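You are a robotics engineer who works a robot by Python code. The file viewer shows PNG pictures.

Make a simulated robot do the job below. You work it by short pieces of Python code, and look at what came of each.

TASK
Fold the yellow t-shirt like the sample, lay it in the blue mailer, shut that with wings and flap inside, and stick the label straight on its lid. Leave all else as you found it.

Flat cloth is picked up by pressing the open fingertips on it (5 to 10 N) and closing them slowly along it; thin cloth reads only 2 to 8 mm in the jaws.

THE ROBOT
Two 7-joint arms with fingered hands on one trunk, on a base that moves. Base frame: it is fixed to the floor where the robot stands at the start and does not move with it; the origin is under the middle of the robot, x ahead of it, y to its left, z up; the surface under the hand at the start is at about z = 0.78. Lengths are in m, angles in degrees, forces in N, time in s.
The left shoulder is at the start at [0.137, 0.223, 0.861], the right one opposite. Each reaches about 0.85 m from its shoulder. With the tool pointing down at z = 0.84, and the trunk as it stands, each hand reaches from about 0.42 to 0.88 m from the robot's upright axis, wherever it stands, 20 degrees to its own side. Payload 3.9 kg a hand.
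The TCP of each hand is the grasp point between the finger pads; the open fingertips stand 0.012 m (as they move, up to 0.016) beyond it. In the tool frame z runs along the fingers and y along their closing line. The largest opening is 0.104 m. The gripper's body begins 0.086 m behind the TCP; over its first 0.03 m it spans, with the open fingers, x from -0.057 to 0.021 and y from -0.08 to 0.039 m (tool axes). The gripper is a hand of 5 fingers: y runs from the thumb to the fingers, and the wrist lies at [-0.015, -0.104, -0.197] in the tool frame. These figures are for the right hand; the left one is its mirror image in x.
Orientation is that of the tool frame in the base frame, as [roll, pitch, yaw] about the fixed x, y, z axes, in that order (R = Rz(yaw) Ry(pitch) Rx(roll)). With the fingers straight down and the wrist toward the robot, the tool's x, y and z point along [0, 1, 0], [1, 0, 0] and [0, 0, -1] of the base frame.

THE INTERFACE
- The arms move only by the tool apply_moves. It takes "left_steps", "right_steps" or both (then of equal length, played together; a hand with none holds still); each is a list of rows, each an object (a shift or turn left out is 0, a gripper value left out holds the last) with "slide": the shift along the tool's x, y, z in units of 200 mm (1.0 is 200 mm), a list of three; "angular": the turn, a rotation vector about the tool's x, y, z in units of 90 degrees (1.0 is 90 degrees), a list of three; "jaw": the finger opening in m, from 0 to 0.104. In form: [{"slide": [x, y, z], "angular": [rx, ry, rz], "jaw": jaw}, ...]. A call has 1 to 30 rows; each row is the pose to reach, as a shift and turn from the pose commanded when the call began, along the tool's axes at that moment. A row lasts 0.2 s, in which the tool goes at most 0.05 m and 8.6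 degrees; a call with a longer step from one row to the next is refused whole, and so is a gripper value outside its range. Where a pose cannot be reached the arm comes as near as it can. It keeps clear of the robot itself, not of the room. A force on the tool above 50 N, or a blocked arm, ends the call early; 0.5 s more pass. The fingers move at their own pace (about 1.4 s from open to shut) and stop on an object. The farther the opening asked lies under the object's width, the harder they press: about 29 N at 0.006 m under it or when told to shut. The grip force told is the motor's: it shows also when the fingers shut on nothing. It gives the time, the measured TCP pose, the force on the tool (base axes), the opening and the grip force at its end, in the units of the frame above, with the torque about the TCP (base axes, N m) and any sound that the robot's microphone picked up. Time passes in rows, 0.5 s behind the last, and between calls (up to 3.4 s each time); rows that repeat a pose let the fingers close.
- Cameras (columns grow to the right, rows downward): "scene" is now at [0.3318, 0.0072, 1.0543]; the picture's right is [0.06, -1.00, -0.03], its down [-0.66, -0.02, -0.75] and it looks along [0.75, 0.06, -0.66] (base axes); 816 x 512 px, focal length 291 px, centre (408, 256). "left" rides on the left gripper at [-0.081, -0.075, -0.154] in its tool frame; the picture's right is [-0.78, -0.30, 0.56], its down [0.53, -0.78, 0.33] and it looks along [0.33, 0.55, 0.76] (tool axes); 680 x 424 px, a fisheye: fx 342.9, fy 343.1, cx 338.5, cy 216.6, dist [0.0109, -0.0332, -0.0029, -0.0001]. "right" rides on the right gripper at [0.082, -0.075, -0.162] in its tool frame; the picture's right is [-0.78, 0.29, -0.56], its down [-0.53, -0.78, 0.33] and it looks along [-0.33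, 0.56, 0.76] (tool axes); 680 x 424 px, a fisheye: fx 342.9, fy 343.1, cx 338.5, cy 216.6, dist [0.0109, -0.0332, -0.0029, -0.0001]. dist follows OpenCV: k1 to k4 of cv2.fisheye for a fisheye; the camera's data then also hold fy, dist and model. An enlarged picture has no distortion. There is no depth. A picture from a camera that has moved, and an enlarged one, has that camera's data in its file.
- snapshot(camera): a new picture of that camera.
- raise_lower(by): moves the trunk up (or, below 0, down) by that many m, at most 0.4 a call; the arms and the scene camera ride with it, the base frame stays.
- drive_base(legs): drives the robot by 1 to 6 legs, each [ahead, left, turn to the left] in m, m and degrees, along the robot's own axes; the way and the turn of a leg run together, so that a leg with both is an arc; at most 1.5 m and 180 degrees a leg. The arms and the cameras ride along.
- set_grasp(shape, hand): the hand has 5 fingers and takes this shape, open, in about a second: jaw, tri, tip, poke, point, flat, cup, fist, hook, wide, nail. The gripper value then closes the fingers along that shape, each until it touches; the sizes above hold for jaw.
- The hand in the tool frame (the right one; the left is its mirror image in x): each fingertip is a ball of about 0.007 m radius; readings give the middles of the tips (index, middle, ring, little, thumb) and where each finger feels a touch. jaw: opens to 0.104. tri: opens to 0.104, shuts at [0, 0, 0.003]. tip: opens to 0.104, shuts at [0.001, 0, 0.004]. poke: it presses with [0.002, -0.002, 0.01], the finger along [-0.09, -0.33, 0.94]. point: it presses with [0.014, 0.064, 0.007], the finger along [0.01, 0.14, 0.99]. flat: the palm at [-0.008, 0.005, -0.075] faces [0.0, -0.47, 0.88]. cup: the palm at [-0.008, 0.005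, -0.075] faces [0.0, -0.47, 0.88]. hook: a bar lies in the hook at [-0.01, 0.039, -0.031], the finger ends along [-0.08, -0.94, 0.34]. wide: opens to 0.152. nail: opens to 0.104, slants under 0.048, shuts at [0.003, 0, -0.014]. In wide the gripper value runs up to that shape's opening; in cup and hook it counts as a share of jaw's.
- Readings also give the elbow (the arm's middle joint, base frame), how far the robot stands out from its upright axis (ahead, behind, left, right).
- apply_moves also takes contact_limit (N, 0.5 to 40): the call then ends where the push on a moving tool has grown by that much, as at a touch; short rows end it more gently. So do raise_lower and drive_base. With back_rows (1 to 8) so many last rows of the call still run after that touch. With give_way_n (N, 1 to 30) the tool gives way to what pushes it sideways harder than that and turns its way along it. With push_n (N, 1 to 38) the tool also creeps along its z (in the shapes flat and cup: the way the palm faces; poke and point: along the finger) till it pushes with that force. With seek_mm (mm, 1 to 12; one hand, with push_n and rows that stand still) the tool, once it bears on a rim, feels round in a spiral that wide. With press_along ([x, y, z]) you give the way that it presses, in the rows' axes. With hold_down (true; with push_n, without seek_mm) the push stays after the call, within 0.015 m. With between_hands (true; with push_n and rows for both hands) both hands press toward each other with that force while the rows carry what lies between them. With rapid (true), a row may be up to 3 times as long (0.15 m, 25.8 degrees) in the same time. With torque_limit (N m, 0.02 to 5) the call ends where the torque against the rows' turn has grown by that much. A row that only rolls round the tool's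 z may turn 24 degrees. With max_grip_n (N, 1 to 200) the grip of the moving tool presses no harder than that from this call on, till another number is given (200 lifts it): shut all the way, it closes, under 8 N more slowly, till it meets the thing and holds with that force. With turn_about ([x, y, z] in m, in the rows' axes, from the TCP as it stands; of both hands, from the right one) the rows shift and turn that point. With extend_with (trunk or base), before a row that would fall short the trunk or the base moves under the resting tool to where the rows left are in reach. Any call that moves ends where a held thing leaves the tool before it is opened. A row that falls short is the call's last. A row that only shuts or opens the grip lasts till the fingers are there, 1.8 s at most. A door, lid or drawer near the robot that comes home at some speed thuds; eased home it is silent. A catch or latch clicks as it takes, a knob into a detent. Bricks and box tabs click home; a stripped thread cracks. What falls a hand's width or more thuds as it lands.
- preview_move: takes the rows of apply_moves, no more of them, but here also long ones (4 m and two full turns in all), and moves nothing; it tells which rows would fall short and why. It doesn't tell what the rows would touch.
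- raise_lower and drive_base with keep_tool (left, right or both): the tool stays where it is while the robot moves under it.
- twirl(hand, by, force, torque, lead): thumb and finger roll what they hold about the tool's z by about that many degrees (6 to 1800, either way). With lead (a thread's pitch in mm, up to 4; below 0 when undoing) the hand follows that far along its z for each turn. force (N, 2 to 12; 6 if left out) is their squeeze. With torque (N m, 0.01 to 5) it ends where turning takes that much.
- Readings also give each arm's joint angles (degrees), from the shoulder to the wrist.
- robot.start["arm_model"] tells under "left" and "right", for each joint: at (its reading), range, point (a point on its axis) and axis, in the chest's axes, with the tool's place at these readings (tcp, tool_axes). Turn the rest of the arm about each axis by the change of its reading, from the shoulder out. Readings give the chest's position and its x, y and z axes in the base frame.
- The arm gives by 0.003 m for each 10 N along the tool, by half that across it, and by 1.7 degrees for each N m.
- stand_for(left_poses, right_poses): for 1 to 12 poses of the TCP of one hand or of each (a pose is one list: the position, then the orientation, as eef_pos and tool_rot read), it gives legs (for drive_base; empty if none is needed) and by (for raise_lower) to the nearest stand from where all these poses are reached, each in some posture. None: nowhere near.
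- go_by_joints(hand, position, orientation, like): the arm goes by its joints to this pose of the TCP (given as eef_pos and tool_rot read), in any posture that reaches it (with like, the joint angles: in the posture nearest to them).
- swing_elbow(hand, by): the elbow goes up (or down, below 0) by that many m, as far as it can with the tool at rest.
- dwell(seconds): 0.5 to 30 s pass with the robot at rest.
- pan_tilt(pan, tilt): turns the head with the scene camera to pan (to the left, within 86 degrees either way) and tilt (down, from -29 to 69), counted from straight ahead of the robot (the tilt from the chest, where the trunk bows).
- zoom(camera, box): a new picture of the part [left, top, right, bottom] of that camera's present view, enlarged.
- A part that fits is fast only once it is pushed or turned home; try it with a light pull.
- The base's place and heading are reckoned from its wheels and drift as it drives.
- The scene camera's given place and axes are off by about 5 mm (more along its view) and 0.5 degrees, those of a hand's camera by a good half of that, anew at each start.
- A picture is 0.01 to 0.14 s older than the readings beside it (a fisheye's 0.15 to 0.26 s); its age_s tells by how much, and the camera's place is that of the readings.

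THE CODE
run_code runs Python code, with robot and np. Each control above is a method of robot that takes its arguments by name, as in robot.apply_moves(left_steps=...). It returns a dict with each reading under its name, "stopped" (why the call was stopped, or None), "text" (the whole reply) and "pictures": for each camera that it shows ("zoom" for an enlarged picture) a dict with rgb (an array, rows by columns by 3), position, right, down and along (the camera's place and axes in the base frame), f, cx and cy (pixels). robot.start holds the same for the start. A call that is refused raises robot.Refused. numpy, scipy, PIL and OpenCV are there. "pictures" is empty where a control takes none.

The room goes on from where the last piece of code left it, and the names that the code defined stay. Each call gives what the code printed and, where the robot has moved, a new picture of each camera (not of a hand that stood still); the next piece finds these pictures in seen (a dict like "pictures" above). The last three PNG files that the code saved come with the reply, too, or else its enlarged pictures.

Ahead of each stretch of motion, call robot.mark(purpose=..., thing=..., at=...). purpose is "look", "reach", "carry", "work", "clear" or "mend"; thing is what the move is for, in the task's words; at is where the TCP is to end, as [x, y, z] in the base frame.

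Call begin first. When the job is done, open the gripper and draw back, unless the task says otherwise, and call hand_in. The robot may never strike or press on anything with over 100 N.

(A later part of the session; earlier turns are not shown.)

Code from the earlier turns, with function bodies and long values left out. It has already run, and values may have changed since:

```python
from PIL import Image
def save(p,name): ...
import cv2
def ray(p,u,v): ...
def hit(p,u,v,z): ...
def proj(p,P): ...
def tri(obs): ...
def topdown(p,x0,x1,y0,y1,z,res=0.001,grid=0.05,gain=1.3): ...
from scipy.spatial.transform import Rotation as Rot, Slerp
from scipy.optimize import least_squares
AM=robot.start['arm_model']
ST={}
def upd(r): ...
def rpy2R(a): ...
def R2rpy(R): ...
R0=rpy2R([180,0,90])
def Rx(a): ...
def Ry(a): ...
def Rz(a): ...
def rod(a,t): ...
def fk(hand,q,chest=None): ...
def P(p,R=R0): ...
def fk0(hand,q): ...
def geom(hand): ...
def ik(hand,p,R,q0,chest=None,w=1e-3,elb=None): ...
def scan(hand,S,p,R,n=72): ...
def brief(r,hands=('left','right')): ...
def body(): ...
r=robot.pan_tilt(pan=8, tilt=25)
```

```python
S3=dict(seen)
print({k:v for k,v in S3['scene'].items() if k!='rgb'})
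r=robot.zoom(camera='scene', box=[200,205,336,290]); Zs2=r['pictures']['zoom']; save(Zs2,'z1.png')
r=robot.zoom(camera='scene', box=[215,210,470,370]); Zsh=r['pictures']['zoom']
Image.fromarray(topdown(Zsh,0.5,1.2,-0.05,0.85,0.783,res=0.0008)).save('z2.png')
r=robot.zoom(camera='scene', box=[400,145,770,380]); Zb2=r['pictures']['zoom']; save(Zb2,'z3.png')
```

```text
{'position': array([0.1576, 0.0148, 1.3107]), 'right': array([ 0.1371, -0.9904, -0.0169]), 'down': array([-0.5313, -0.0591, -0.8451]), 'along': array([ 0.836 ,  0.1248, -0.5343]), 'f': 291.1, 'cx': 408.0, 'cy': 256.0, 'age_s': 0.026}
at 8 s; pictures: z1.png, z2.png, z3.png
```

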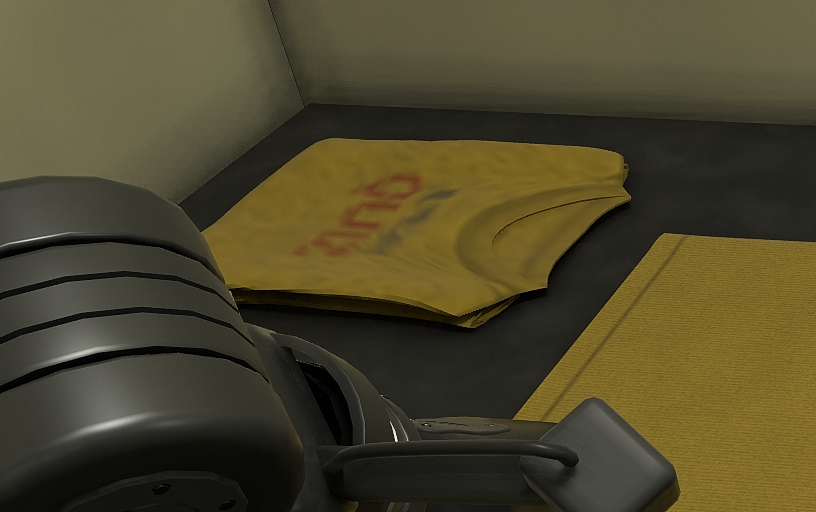

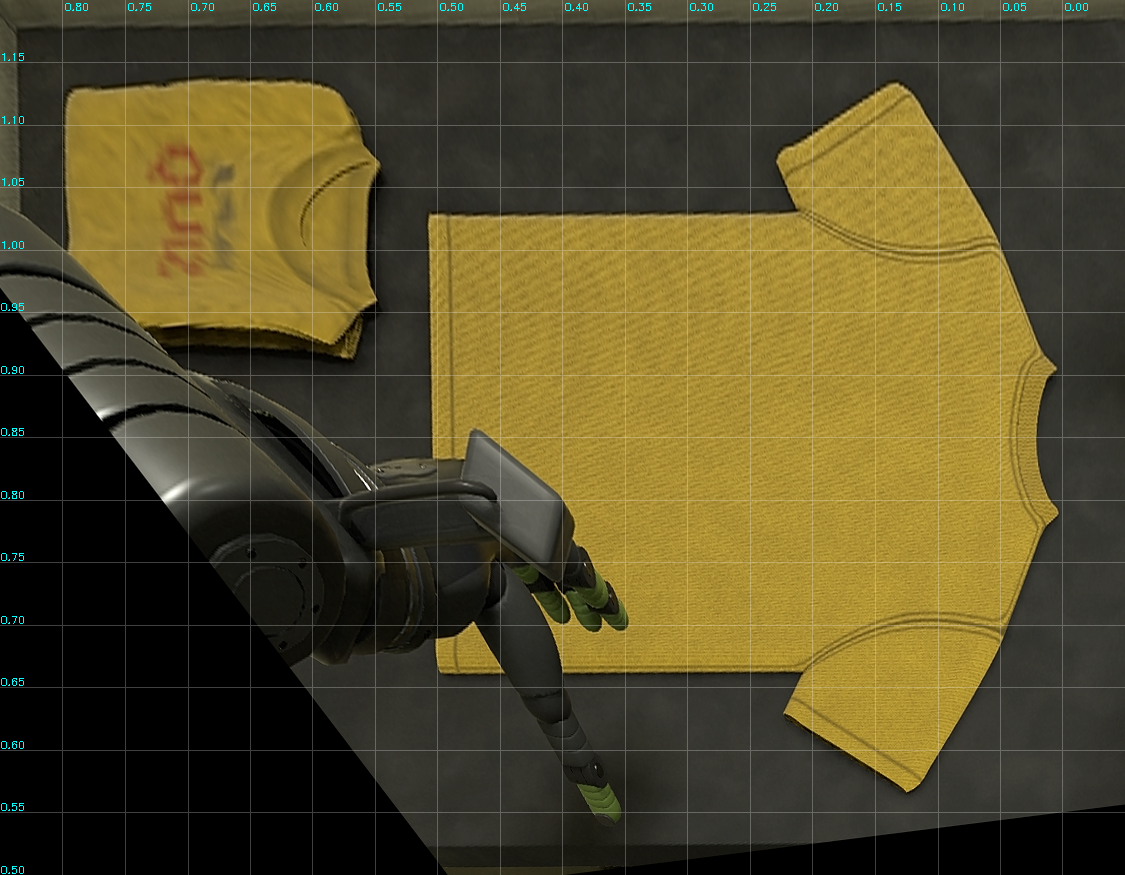

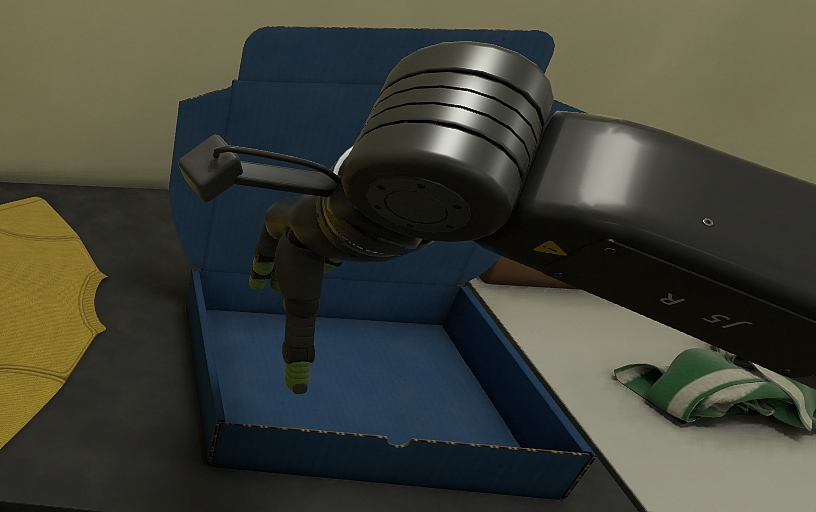

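```python
from scipy.interpolate import CubicSpline, PchipInterpolator
def pose(h): return np.array(ST[h+'_eef_pos'],float), rpy2R(ST[h+'_tool_rot'])
def torows(h,poses,base=None):
    p0,Rb=base if base is not None else pose(h)
    rows=[]
    for p,R,j in poses:
        d={'slide':[float(x) for x in Rb.T@(np.asarray(p)-p0)/0.2],'angular':[float(x) for x in Rot.from_matrix(Rb.T@R).as_rotvec()/(np.pi/2)]}
        if j is not None: d['jaw']=float(j)
        rows.append(d)
    return rows
def curve(h,wps,base=None):
    """dense smooth path from the present pose through wps [(p,R,jaw)]"""
    p0,Rb=base if base is not None else pose(h)
    Ps=[p0]+[np.asarray(w[0],float) for w in wps]; Rs=[Rb]
    for w in wps: Rs.append(Rs[-1] if w[1] is None else w[1])
    js=[JAW[h]]
    for w in wps: js.append(js[-1] if len(w)<3 or w[2] is None else w[2])
    seg=[max(np.linalg.norm(Ps[i+1]-Ps[i])/0.05,np.degrees(Rot.from_matrix(Rs[i].T@Rs[i+1]).magnitude())/8.6,1e-3) for i in range(len(wps))]
    s=np.r_[0,np.cumsum(seg)]
    fp=PchipInterpolator(s,np.array(Ps)); fr=Slerp(s,Rot.from_matrix(np.array(Rs)))
    return s,fp,fr,js
JAW={'left':0.104,'right':0.104}
def ease(n,a=0.25):
    t=(np.arange(n)+0.5)/n; v=np.minimum(1,np.minimum(t,1-t)/a+0.15); return np.cumsum(v)/v.sum()
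def sample(h,wps,n,base=None):
    s,fp,fr,js=curve(h,wps,base)
    u=np.clip(ease(n)*s[-1],0,s[-1])
    anyj=any(len(w)>2 and w[2] is not None for w in wps)
    return [(fp(x),fr(x).as_matrix(),float(np.interp(x,s,js)) if anyj else None) for x in u]
def maxstep(h,poses,base=None):
    p,R=base if base is not None else pose(h); m=0
    for q,Q,_ in poses:
        m=max(m,np.linalg.norm(q-p)/0.05,np.degrees(Rot.from_matrix(R.T@Q).magnitude())/8.6); p,R=q,Q
    return m
def plan(L=None,Rr=None,v=0.7,n=None):
    W={h:w for h,w in(('left',L),('right',Rr)) if w}
    if n is None:
        for n in range(2,31):
            if all(maxstep(h,sample(h,w,n))<=v for h,w in W.items()): break
    out={h:sample(h,w,n) for h,w in W.items()}
    for h in out: assert maxstep(h,out[h])<0.99,('too fast',h,maxstep(h,out[h]))
    return out
def prev(out):
    r=robot.preview_move(**{h+'_steps':torows(h,p) for h,p in out.items()}); print('preview:',r['text']); return r
def run(out,**kw):
    r=robot.apply_moves(**{h+'_steps':torows(h,p) for h,p in out.items()},**kw)
    for h,p in out.items():
        if p[-1][2] is not None: JAW[h]=p[-1][2]
    brief(r,tuple(out.keys())); return r
def go(L=None,Rr=None,v=0.7,n=None,check=True,**kw):
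    out=plan(L,Rr,v,n)
    if check:
        r=robot.preview_move(**{h+'_steps':torows(h,p) for h,p in out.items()})
        if 'every row is in reach' not in r['text']:
            print('NOT RUN:',r['text']); return None
    return run(out,**kw)
robot.mark(purpose='reach', thing='yellow t-shirt', at=[0.70,0.47,0.915])
r=robot.drive_base(legs=[[0.205,0.19,0.2]]); brief(r); body()
r=robot.pan_tilt(pan=8, tilt=40); upd(r)
```

```text
t 10.7 stopped: None
  left [0.7089, 0.4688, 0.9161] [-179.7, 0.1, 89.9] F [0.0, 0.0, 0.0] gap 0.1037 grip 0.1 elb [0.404, 0.702, 1.047] q [80.6, 65.0, -63.7, 117.9, 60.7, -79.3, 50.7]
  right [0.75, 0.0618, 0.9975] [-179.9, 0.1, 89.9] F [-0.2, -0.3, 0.1] gap 0.1036 grip 0.0 elb [0.519, -0.219, 1.12] q [104.2, 37.6, -78.2, 104.7, -114.5, 89.0, -115.3]
{'robot x, y, heading': [0.2065, 0.1903, -0.4], 'chest position': [0.2134, 0.1907, 1.0872], 'chest axes': [[0.9918, -0.0036, -0.1278], [0.0036, 1.0, -0.0006], [0.1278, 0.0002, 0.9918]], 'trunk travel left (down, up)': [-0.204, 0.188], 'stands out': [0.62, 0.41, 0.59, 0.48], 'head pan, tilt': [7.9, 25.0]}
at 12 s; pictures: scene, right, left
```

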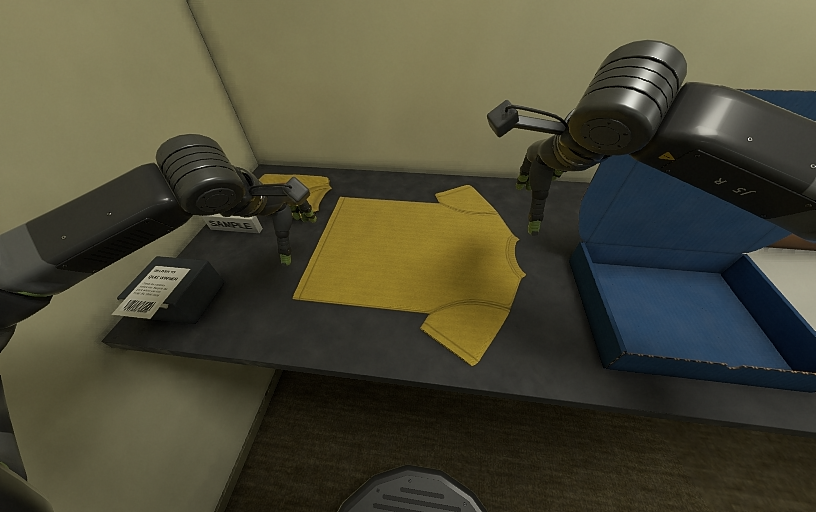

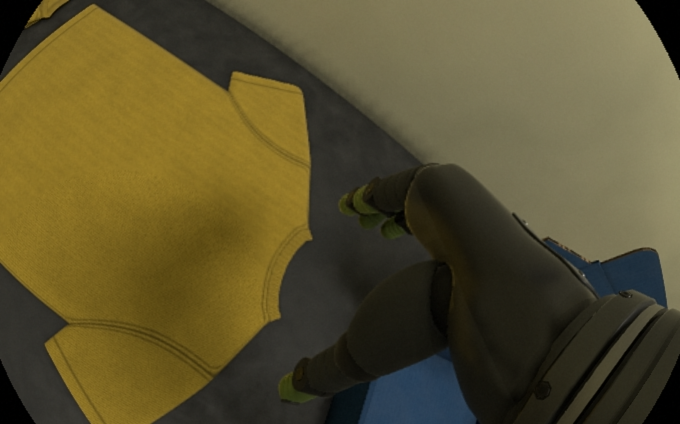

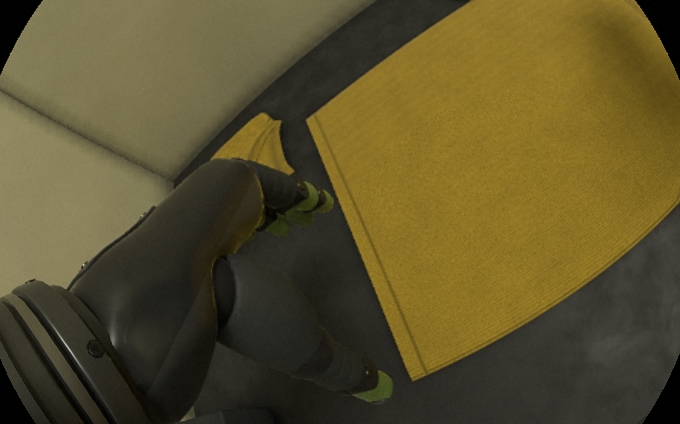

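```python
S4=dict(seen)
ims=[topdown(S4[c],0.52,1.17,-0.05,0.6,0.783,res=0.0008) for c in('scene','left','right')]
for i,im in enumerate(ims): Image.fromarray(im).save('z%d.png'%(i+1))
r=robot.zoom(camera='scene', box=[90,230,250,350]); Zlab2=r['pictures']['zoom']; save(Zlab2,'lab.png')
for i,im in enumerate(ims): Image.fromarray(im).save('z%d.png'%(i+1))
```

```text
at 12 s; pictures: z1.png, z2.png, z3.png
```

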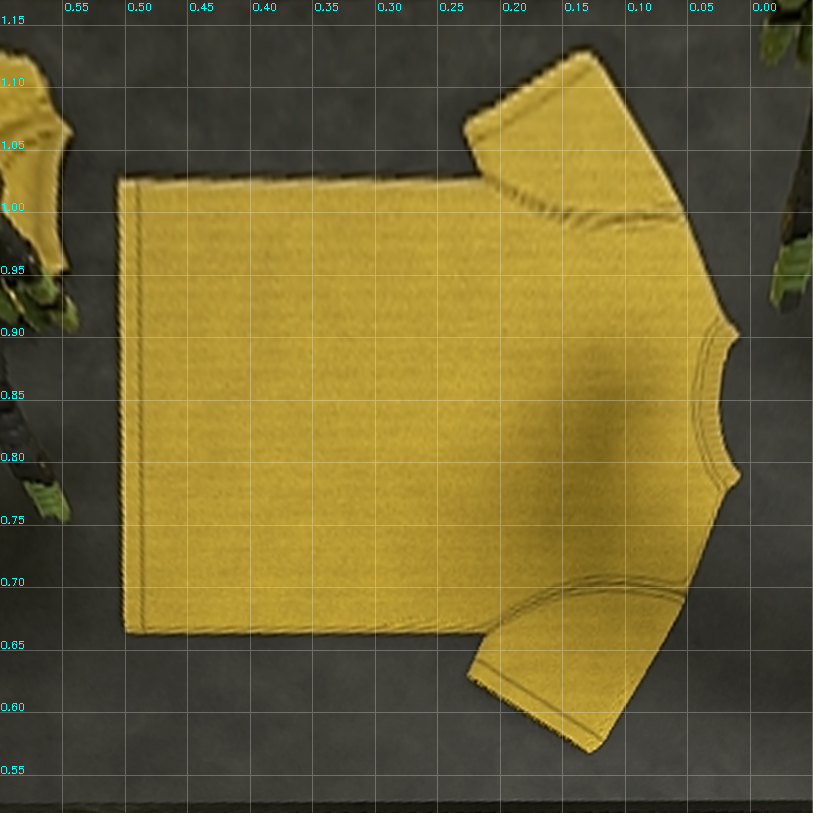

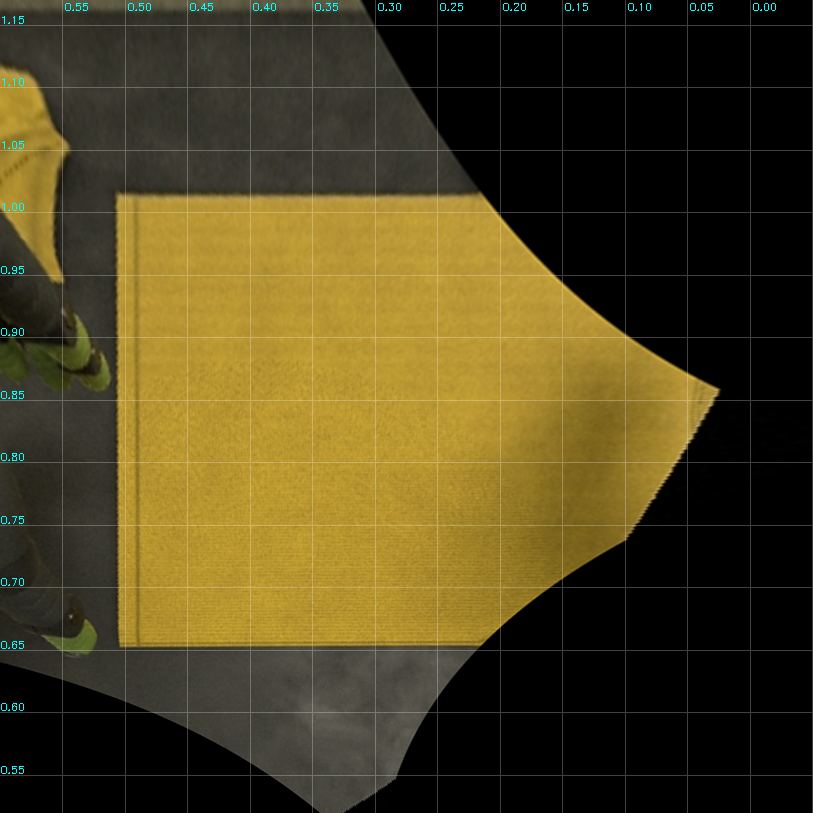

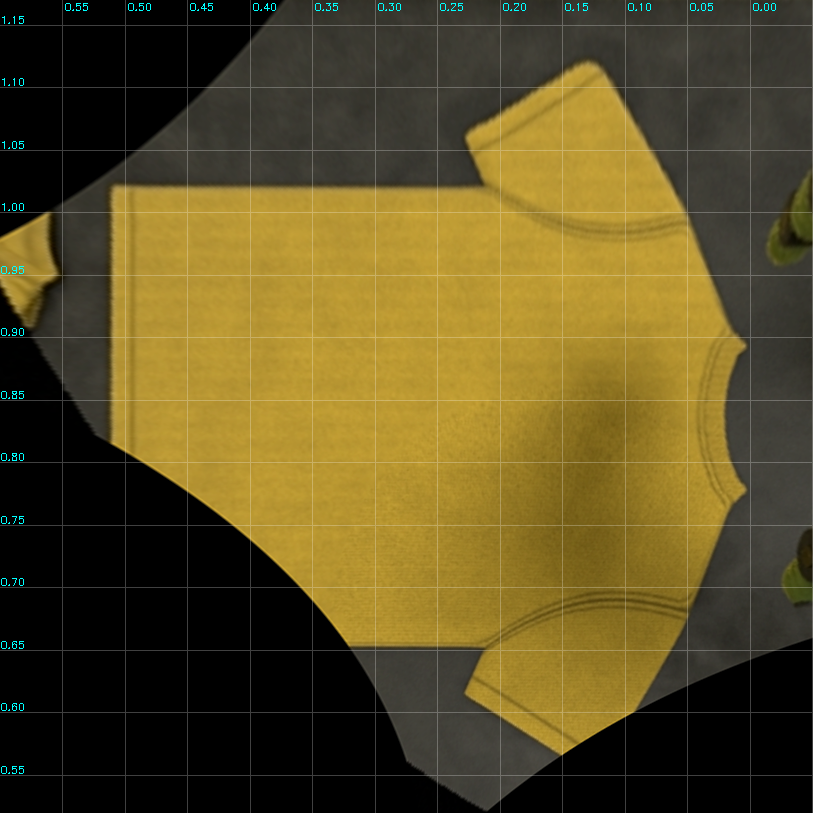

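```python
RL=Rz(-50)@R0; RR=R0.copy()
uL=RL[:,1]; 
gL=np.array([0.653,0.504,0])+uL*(0.012+0.0255)+RL[:,0]*(-0.002); gL[2]=0.812
gR=np.array([0.604,0.146,0.812])
print(gL,gR)
robot.mark(purpose='reach', thing='yellow t-shirt (near hem corner and sleeve)', at=[float(x) for x in gL])
r=go(L=[(gL+[0,0,0.04],RL,0.036),(gL,RL,0.036)],Rr=[(gR+[0.01,-0.005,0.05],RR,0.044),(gR,RR,0.044)],v=0.7)
print(ST['left_fingertips'],ST['right_fingertips']); body()
```

```text
[0.6756 0.474  0.812 ] [0.604 0.146 0.812]
t 15.3 stopped: None
  left [0.6754, 0.4733, 0.8135] [-179.9, 0.0, 40.0] F [1.6, 0.5, -2.1] gap 0.035 grip 0.1 elb [0.36, 0.718, 1.026] q [65.1, 71.7, -64.4, 108.4, 90.5, -52.8, -19.2]
  right [0.604, 0.146, 0.8133] [-179.9, 0.1, 89.9] F [0.0, -0.1, 0.2] gap 0.0431 grip 0.1 elb [0.544, -0.169, 1.028] q [87.1, 27.7, -95.7, 129.6, -139.7, 95.7, -78.6]
  * left joints allow a turn about the tool's z of: [170.0, -160.0]
  * right joints allow a turn about the tool's z of: [280.0, -70.0]
[[-0.0058, 0.0242, 0.0033], [0.0111, 0.0256, 0.0043], [0.0271, 0.0259, -0.0001], [0.0434, 0.0273, -0.0116], [0.0004, -0.026, 0.0026]] [[0.0054, 0.0283, 0.0039], [-0.0106, 0.029, 0.0043], [-0.0267, 0.0301, -0.0001], [-0.0415, 0.0312, -0.0116], [0.0008, -0.0304, 0.0027]]
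{'robot x, y, heading': [0.2064, 0.1903, -0.4], 'chest position': [0.2132, 0.1914, 1.0872], 'chest axes': [[0.9918, -0.0038, -0.1275], [0.0036, 1.0, -0.0013], [0.1275, 0.0008, 0.9918]], 'trunk travel left (down, up)': [-0.204, 0.188], 'stands out': [0.54, 0.41, 0.6, 0.42], 'head pan, tilt': [7.9, 39.9]}
at 15 s; pictures: scene, right, left
```

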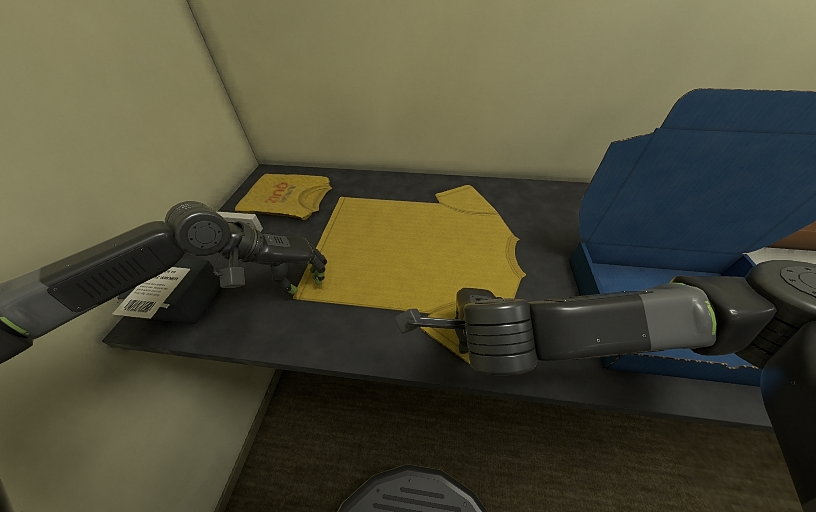

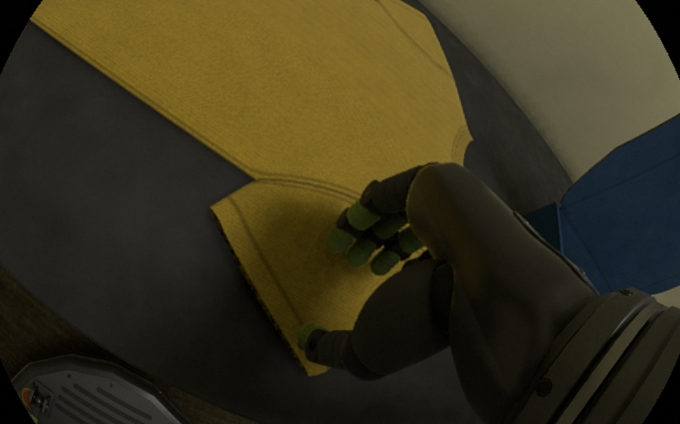

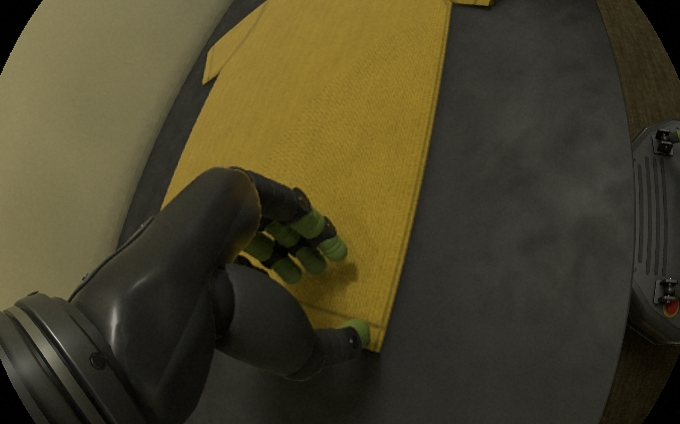

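```python
def tips(h):
    p,R=pose(h); return np.array(ST[h+'_fingertips'])@R.T+p
def tdmark(pic,x0,x1,y0,y1,z,pts,res=0.0004,grid=0.02):
    im=topdown(pic,x0,x1,y0,y1,z,res=res,grid=grid)
    for q in pts: cv2.circle(im,(int((y1-q[1])/res),int((x1-q[0])/res)),int(0.007/res),(255,0,0),1)
    return im
a=tdmark(seen['left'],0.6,0.8,0.38,0.58,0.783,tips('left')); b=tdmark(seen['right'],0.52,0.72,0.06,0.26,0.783,tips('right'))
h=min(a.shape[0],b.shape[0]); Image.fromarray(np.hstack([a[:h],b[:h]])).save('z1.png')
print(tips('left'),tips('right'))
```

```text
[[0.6865 0.451  0.8102]
 [0.7004 0.4608 0.8092]
 [0.7128 0.4709 0.8136]
 [0.7262 0.4803 0.8251]
 [0.659  0.4935 0.8109]] [[0.6323 0.1513 0.8093]
 [0.633  0.1353 0.809 ]
 [0.6341 0.1192 0.8134]
 [0.6351 0.1045 0.8249]
 [0.5736 0.1468 0.8107]]
at 15 s; pictures: z1.png
```

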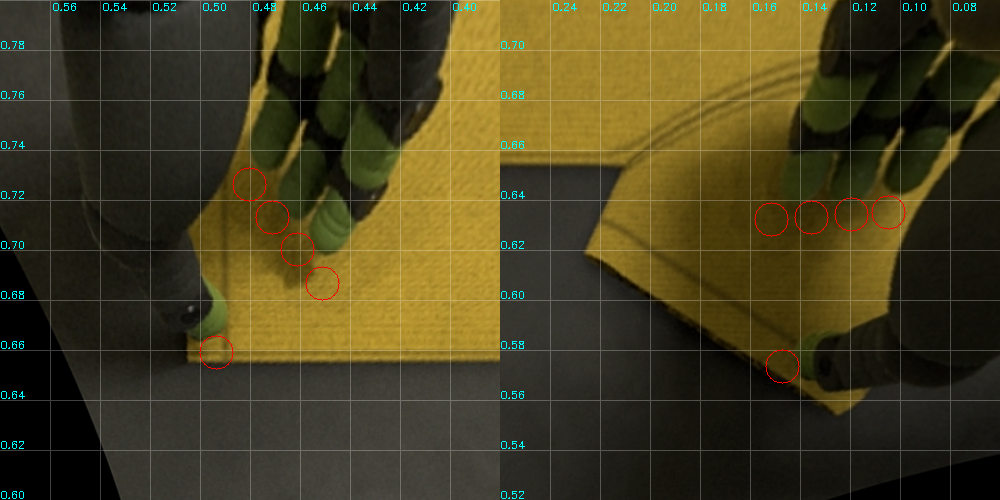

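```python
robot.mark(purpose='reach', thing='yellow t-shirt (pinch hem corner and sleeve)', at=[0.68,0.475,0.794])
pL,_=pose('left'); pR,_=pose('right')
dL=np.array([0.004,0.002,-0.012]); dR=np.array([0.003,-0.002,-0.012])
out={'left':[(pL+dL*k,RL,None) for k in(0.5,1,1,1,1,1)],'right':[(pR+dR*k,RR,None) for k in(0.5,1,1,1,1,1)]}
r=run(out,push_n=6)
print(tips('left'),tips('right'))
def pinch(shift,n=8,push=6,**kw):
    out={}
    for h,s in shift.items():
        p,R=pose(h); j0=JAW[h]
        out[h]=[(p+R[:,1]*s*min(1,(i+1)/n),R,max(0,j0*(1-(i+1)/n))) for i in range(n+2)]
    return run(out,push_n=push,**kw)
if all(ST[h+'_contact_force'][2]>3 for h in('left','right')):
    r=pinch({'left':0.012,'right':0.016})
    print(tips('left'),tips('right'))
```

```text
t 17.0 stopped: None
  left [0.6795, 0.4748, 0.7915] [179.6, -0.1, 40.0] F [0.2, 0.8, 6.6] gap 0.039 grip 4.0 elb [0.362, 0.716, 1.018] q [62.6, 70.6, -65.1, 106.1, 89.9, -49.7, -21.4]
  right [0.6064, 0.1436, 0.7933] [-180.0, -0.1, 89.8] F [0.1, 0.2, 6.9] gap 0.0442 grip 0.1 elb [0.541, -0.172, 1.018] q [85.2, 28.2, -97.9, 128.1, -143.1, 93.4, -78.6]
  * left_mean force: [0.94, 0.76, 4.5]
  * right_mean force: [0.1, 0.31, 4.73]
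  * left joints allow a turn about the tool's z of: [160.0, -170.0]
  * right joints allow a turn about the tool's z of: [280.0, -70.0]
[[0.6897 0.4528 0.7875]
 [0.7035 0.4619 0.789 ]
 [0.7169 0.4724 0.7918]
 [0.7302 0.4818 0.8034]
 [0.6631 0.4948 0.7897]] [[0.6347 0.1489 0.7894]
 [0.6354 0.1329 0.789 ]
 [0.6364 0.1168 0.7934]
 [0.6375 0.102  0.8048]
 [0.576  0.1445 0.7906]]
t 19.6 stopped: None
  left [0.688, 0.4662, 0.7924] [179.4, -0.2, 40.0] F [3.0, 1.7, 8.1] gap 0.0025 grip 28.9 elb [0.371, 0.711, 1.014] q [63.2, 68.6, -65.0, 105.2, 88.6, -50.3, -20.1]
  right [0.623, 0.1442, 0.7931] [179.5, -0.2, 90.0] F [0.3, 0.5, 6.1] gap 0.0051 grip 29.5 elb [0.541, -0.173, 1.02] q [85.6, 28.5, -97.7, 125.6, -143.2, 91.1, -80.5]
  * left_mean force: [1.94, 1.39, 6.79]
  * right_mean force: [-0.37, -0.28, 6.9]
  * left joints allow a turn about the tool's z of: [160.0, -170.0]
  * right joints allow a turn about the tool's z of: [280.0, -70.0]
[[0.6892 0.4528 0.7877]
 [0.7003 0.4673 0.7898]
 [0.7104 0.4809 0.7923]
 [0.7241 0.4902 0.804 ]
 [0.6874 0.4617 0.7946]] [[0.6365 0.1471 0.7888]
 [0.6269 0.1328 0.7921]
 [0.6281 0.117  0.7928]
 [0.6304 0.101  0.8042]
 [0.6274 0.1465 0.7958]]
at 20 s; pictures: scene, right, left
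```

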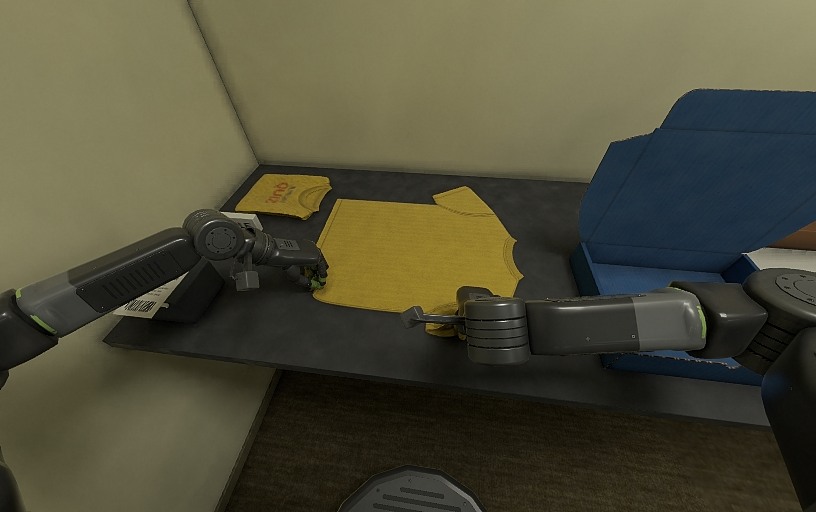

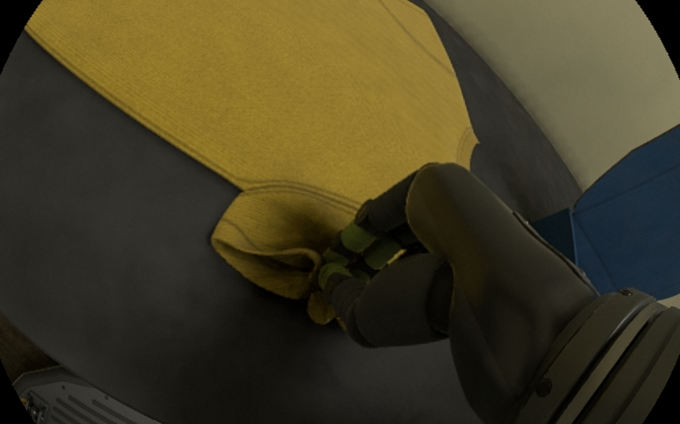

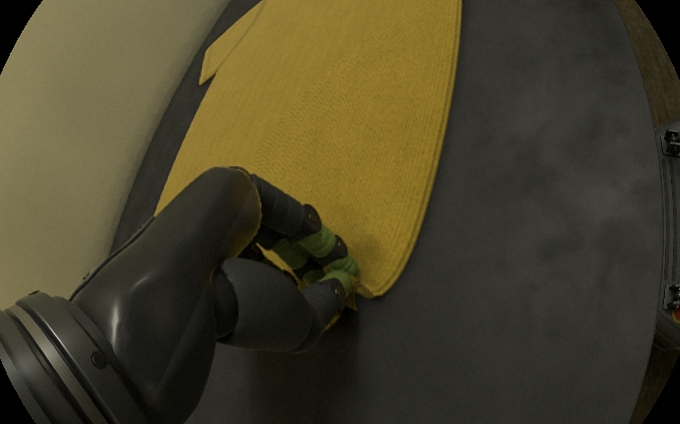

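```python
S5=dict(seen)
r=robot.zoom(camera='left', box=[250,190,430,340]); save(r['pictures']['zoom'],'z1.png')
r=robot.zoom(camera='right', box=[200,170,420,340]); save(r['pictures']['zoom'],'z2.png')
def scn(p):
    q=dict(p); q['position']=np.array(p['position'])+np.array([-0.010,0,0]); return q
r=robot.zoom(camera='scene', box=[260,160,580,380]); Image.fromarray(topdown(scn(r['pictures']['zoom']),0.52,1.17,-0.05,0.6,0.783,res=0.0008)).save('z3.png')
print(r['text'])
```

```text
2.33 times; it has an f, cx and cy of its own
at 21 s; pictures: z1.png, z2.png, z3.png
```

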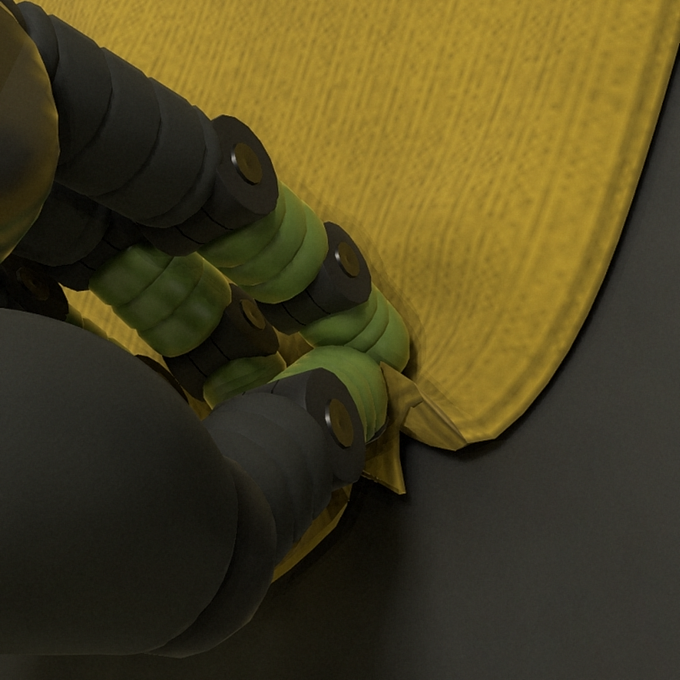

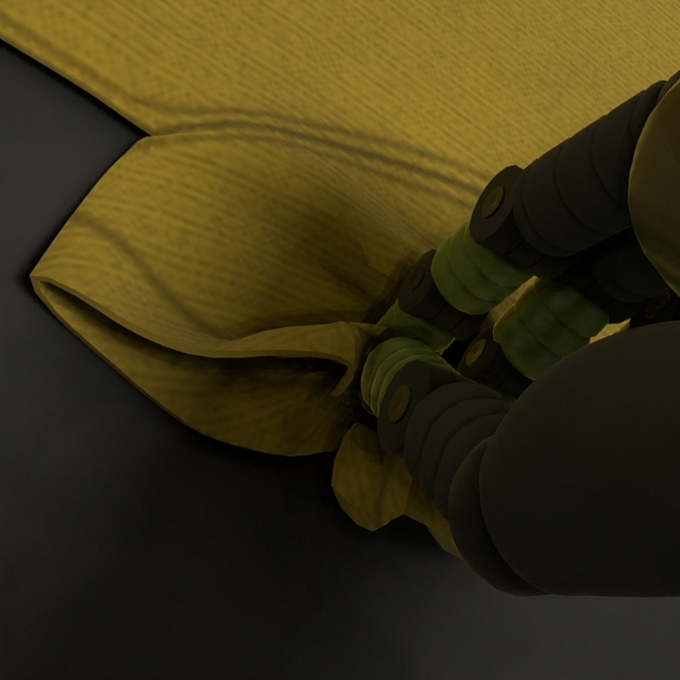

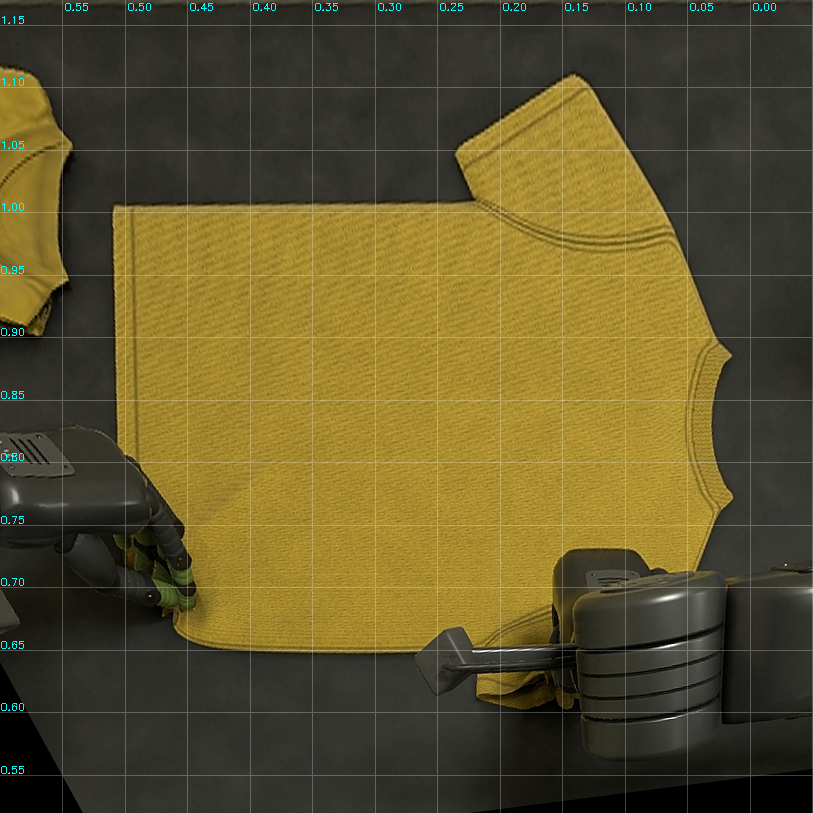

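```python
def arc(h,end,Rend,height,n,bulge=1.0):
    p,R=pose(h); end=np.array(end,float); sl=Slerp([0,1],Rot.from_matrix(np.array([R,Rend]))); out=[]
    for s in ease(n,0.2):
        s=min(s,1.0); a=np.pi*s; k=(1-np.cos(a))/2; k=bulge*k+(1-bulge)*s
        q=p+(end-p)*k; q[2]+=height*np.sin(a)
        out.append((q,sl(s).as_matrix(),None))
    return out
RLe=Ry(18)@Rz(5)@R0; RRe=Ry(18)@R0
out={'left':arc('left',[0.768,0.474,0.816],RLe,0.034,16),'right':arc('right',[0.838,0.148,0.818],RRe,0.088,16)}
print([maxstep(h,out[h]) for h in out]); r=prev(out)
if 'every row is in reach' in r['text']:
    robot.mark(purpose='work', thing='yellow t-shirt (fold near side in)', at=[0.838,0.148,0.818])
    r=run(out)
    r=robot.zoom(camera='scene', box=[260,160,580,380]); save(r['pictures']['zoom'],'z1.png'); Image.fromarray(topdown(scn(r['pictures']['zoom']),0.52,1.17,-0.05,0.6,0.786,res=0.0008)).save('z3.png')
```

```text
[np.float64(0.49064009771973377), np.float64(0.49999304604838285)]
preview: every row is in reach
left fingertips at the last pose, as now bent (base frame): [[0.776, 0.467, 0.801], [0.769, 0.486, 0.805], [0.766, 0.501, 0.81], [0.77, 0.517, 0.821], [0.77, 0.471, 0.809]]
right fingertips at the last pose, as now bent (base frame): [[0.849, 0.154, 0.804], [0.837, 0.138, 0.815], [0.84, 0.121, 0.813], [0.846, 0.105, 0.823], [0.843, 0.155, 0.814]]
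t 24.9 stopped: None
  left [0.7667, 0.4732, 0.8096] [-161.6, -1.8, 94.5] F [0.5, 0.9, 0.0] gap 0.0 grip 29.4 elb [0.474, 0.644, 1.011] q [77.3, 48.1, -69.4, 88.0, 62.8, -82.1, 41.6]
  right [0.8378, 0.1476, 0.8135] [-161.8, 0.0, 90.2] F [-0.1, 0.2, 0.4] gap 0.0 grip 28.9 elb [0.574, -0.073, 1.047] q [90.6, 10.3, -86.6, 56.8, -110.6, 75.3, -132.0]
  * left joints allow a turn about the tool's z of: [100.0, -110.0]
  * right joints allow a turn about the tool's z of: [50.0, -30.0]
at 25 s; pictures: scene, right, left, z1.png, z3.png
```

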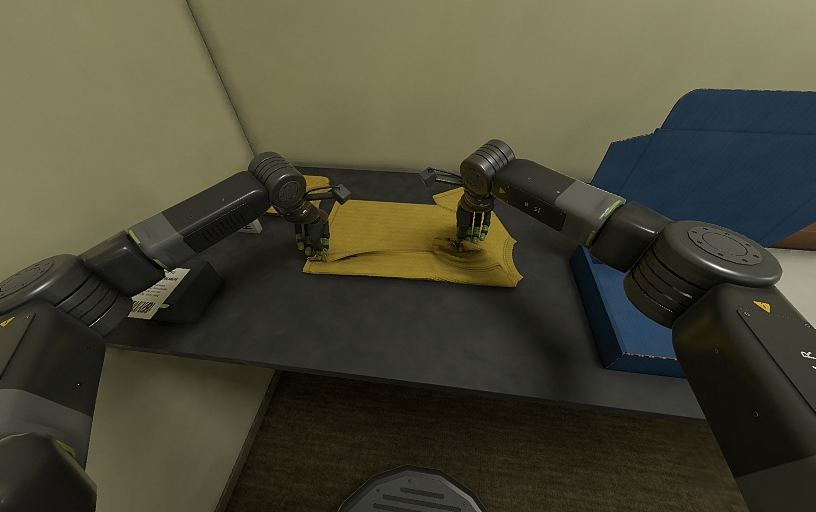

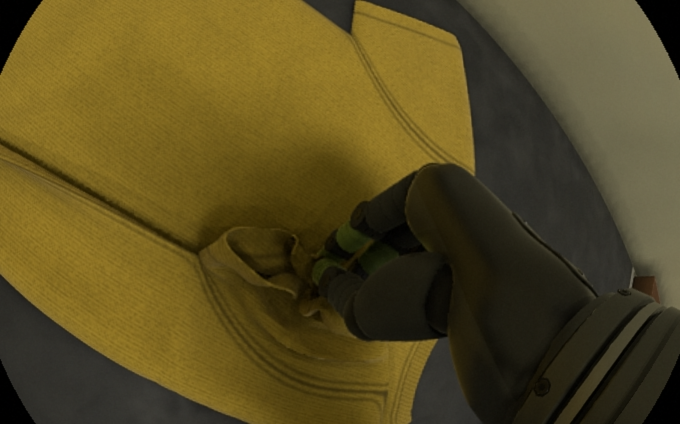

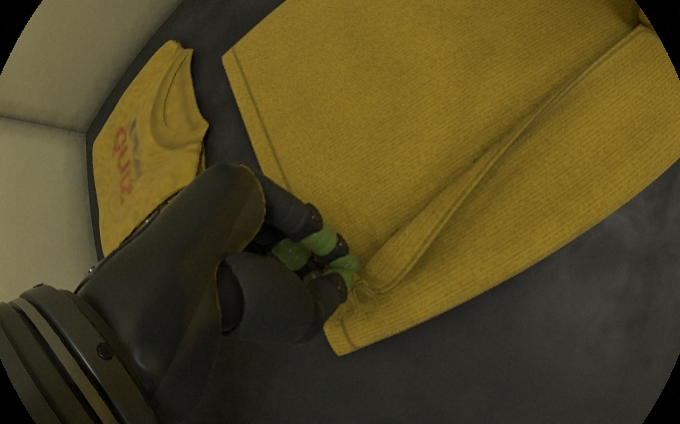

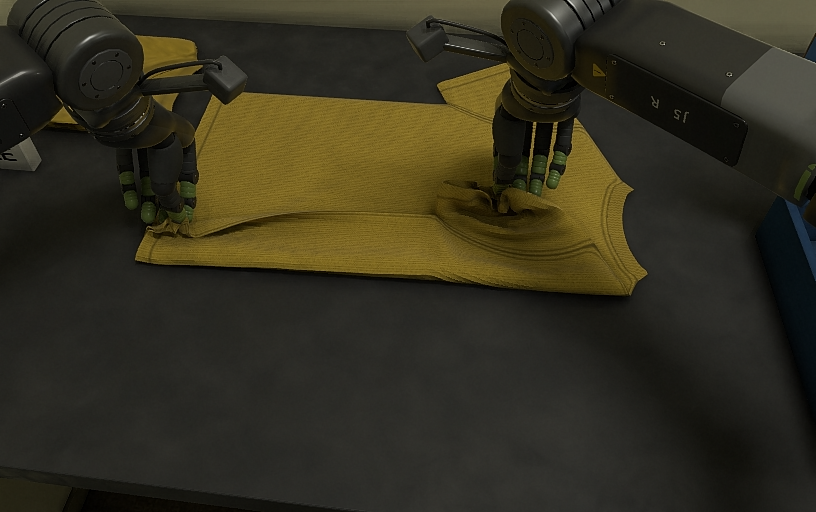

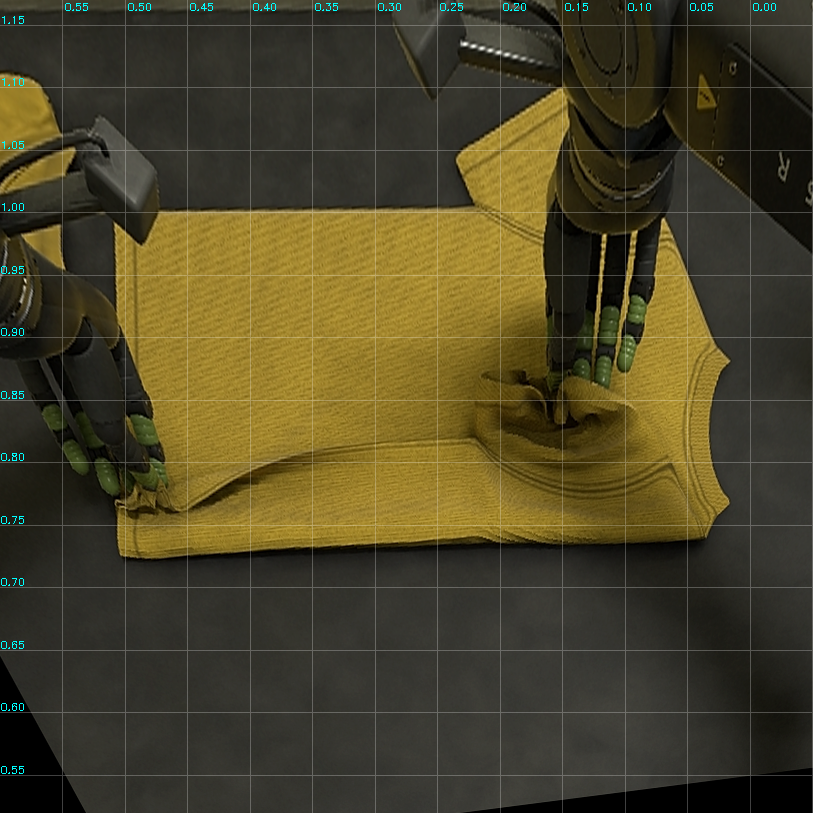

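```python
robot.mark(purpose='work', thing='yellow t-shirt (lay the near side down)', at=[0.82,0.148,0.81])
pL,RLc=pose('left'); pR,RRc=pose('right')
oL=[];oR=[]
for k in (0.3,0.7,1.0,1.0):
    oL.append((pL,RLc,0.0)); oR.append((pR+np.array([-0.022,0,-0.002])*k,RRc,0.0))
for k in (0.25,0.5,0.75,1.0):
    oL.append((pL+np.array([0.012,0,0.002])*k,RLc,0.036*k)); oR.append((pR+np.array([-0.022+0.014*k,0,-0.002+0.004*k]),RRc,0.044*k))
r=run({'left':oL,'right':oR})
def look(z=0.786,box=[260,160,580,380],ext=(0.52,1.17,-0.05,0.6)):
    r=robot.zoom(camera='scene', box=box); p=r['pictures']['zoom']; save(p,'z1.png'); Image.fromarray(topdown(scn(p),*ext,z,res=0.0008)).save('z3.png'); return p
_=look(); print(tips('left'),tips('right'))
```

```text
t 28.0 stopped: None
  left [0.7791, 0.4734, 0.8111] [-161.7, -1.8, 94.5] F [-0.1, 1.0, 0.1] gap 0.0326 grip 0.0 elb [0.482, 0.636, 1.011] q [78.0, 46.4, -69.2, 84.6, 62.8, -81.9, 39.9]
  right [0.8304, 0.1481, 0.8156] [-161.8, 0.0, 90.2] F [-0.2, 0.3, 0.2] gap 0.04 grip 0.1 elb [0.573, -0.08, 1.048] q [90.8, 11.5, -86.9, 59.9, -110.7, 75.9, -130.2]
  * left joints allow a turn about the tool's z of: [90.0, -110.0]
  * right joints allow a turn about the tool's z of: [50.0, -30.0]
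[[0.802  0.4693 0.7991]
 [0.8005 0.4863 0.7992]
 [0.8004 0.5033 0.8036]
 [0.8048 0.5186 0.8156]
 [0.7546 0.4708 0.8161]] [[0.8562 0.1545 0.8032]
 [0.8547 0.1372 0.8027]
 [0.8581 0.1207 0.8068]
 [0.8632 0.1046 0.8169]
 [0.8015 0.1478 0.8224]]
at 28 s; pictures: scene, right, left, z1.png, z3.png
```

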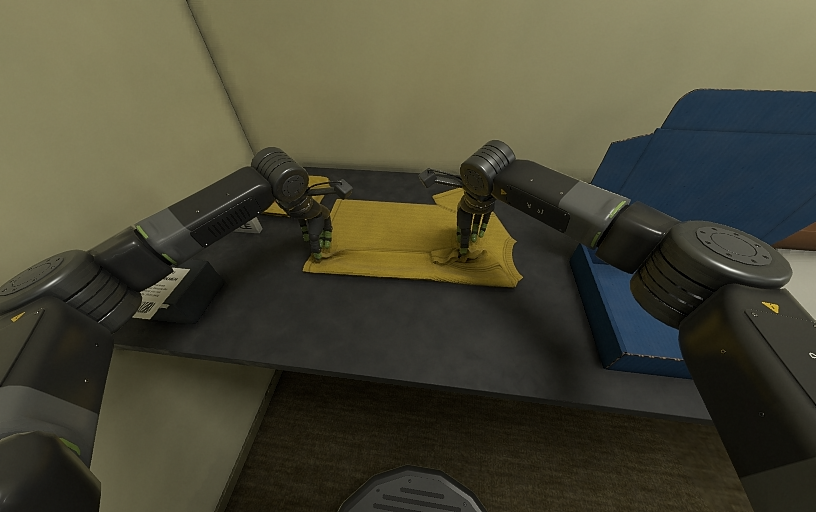

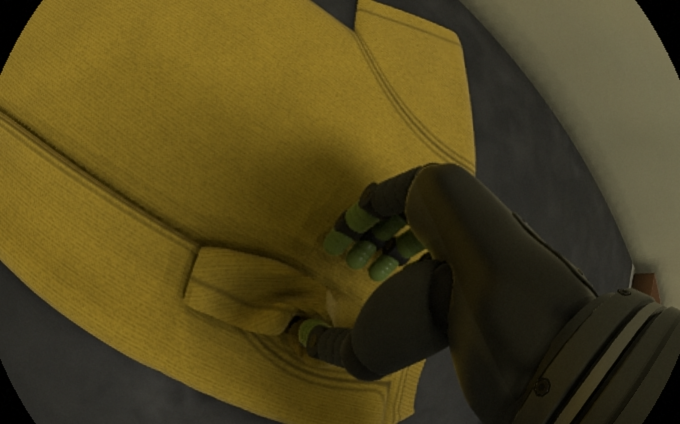

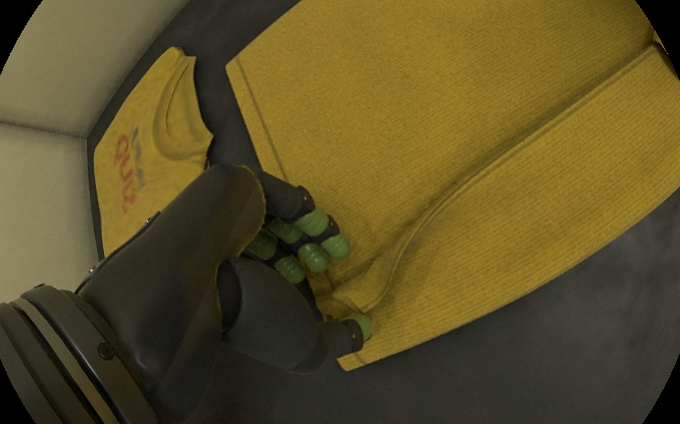

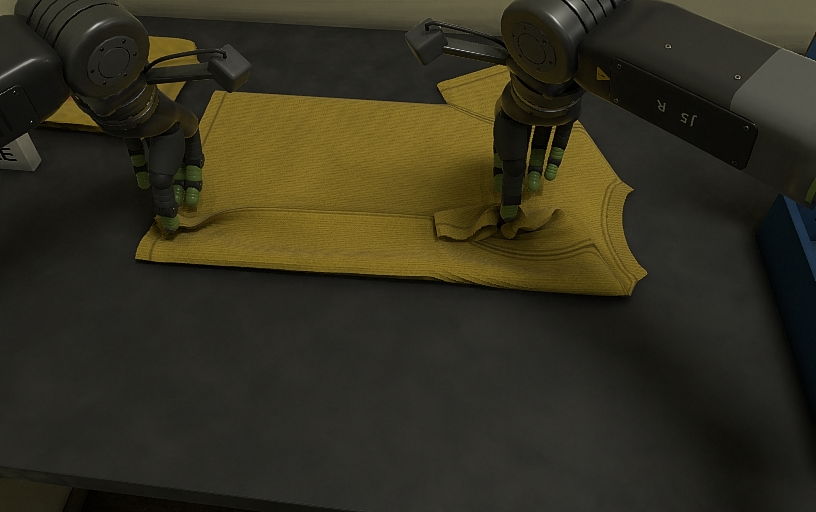

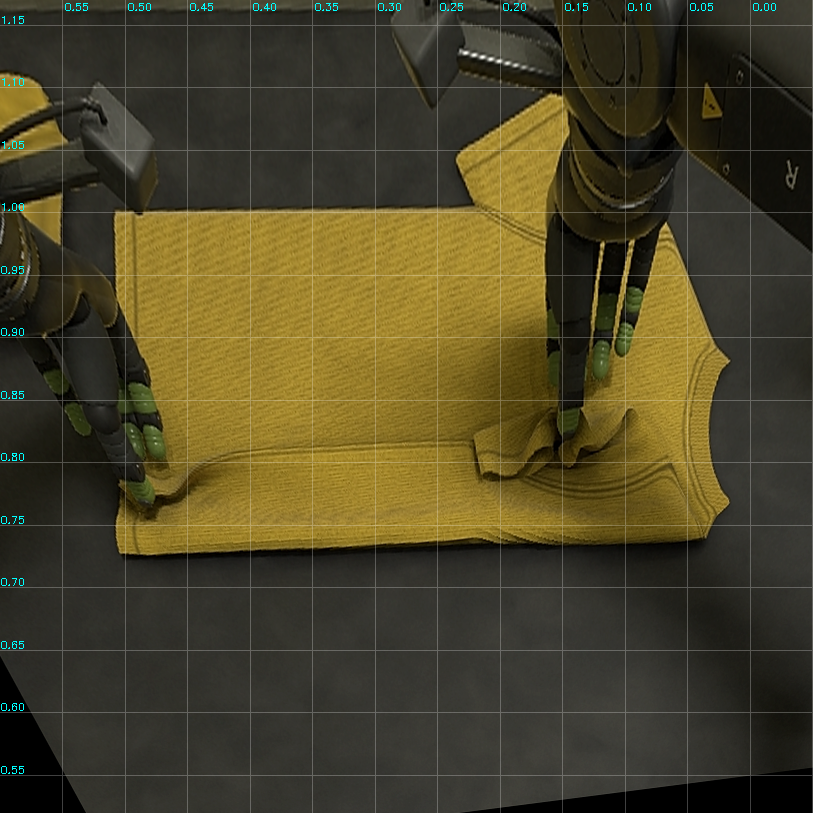

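```python
r=robot.zoom(camera='scene', box=[420,225,516,285]); Za=r['pictures']['zoom']; save(Za,'z1.png')
r=robot.zoom(camera='right', box=[160,210,400,400]); Zr=r['pictures']['zoom']; save(Zr,'z2.png')
r=robot.zoom(camera='left', box=[280,190,470,380]); Zl=r['pictures']['zoom']; save(Zl,'z3.png')
```

```text
at 28 s; pictures: z1.png, z2.png, z3.png
```

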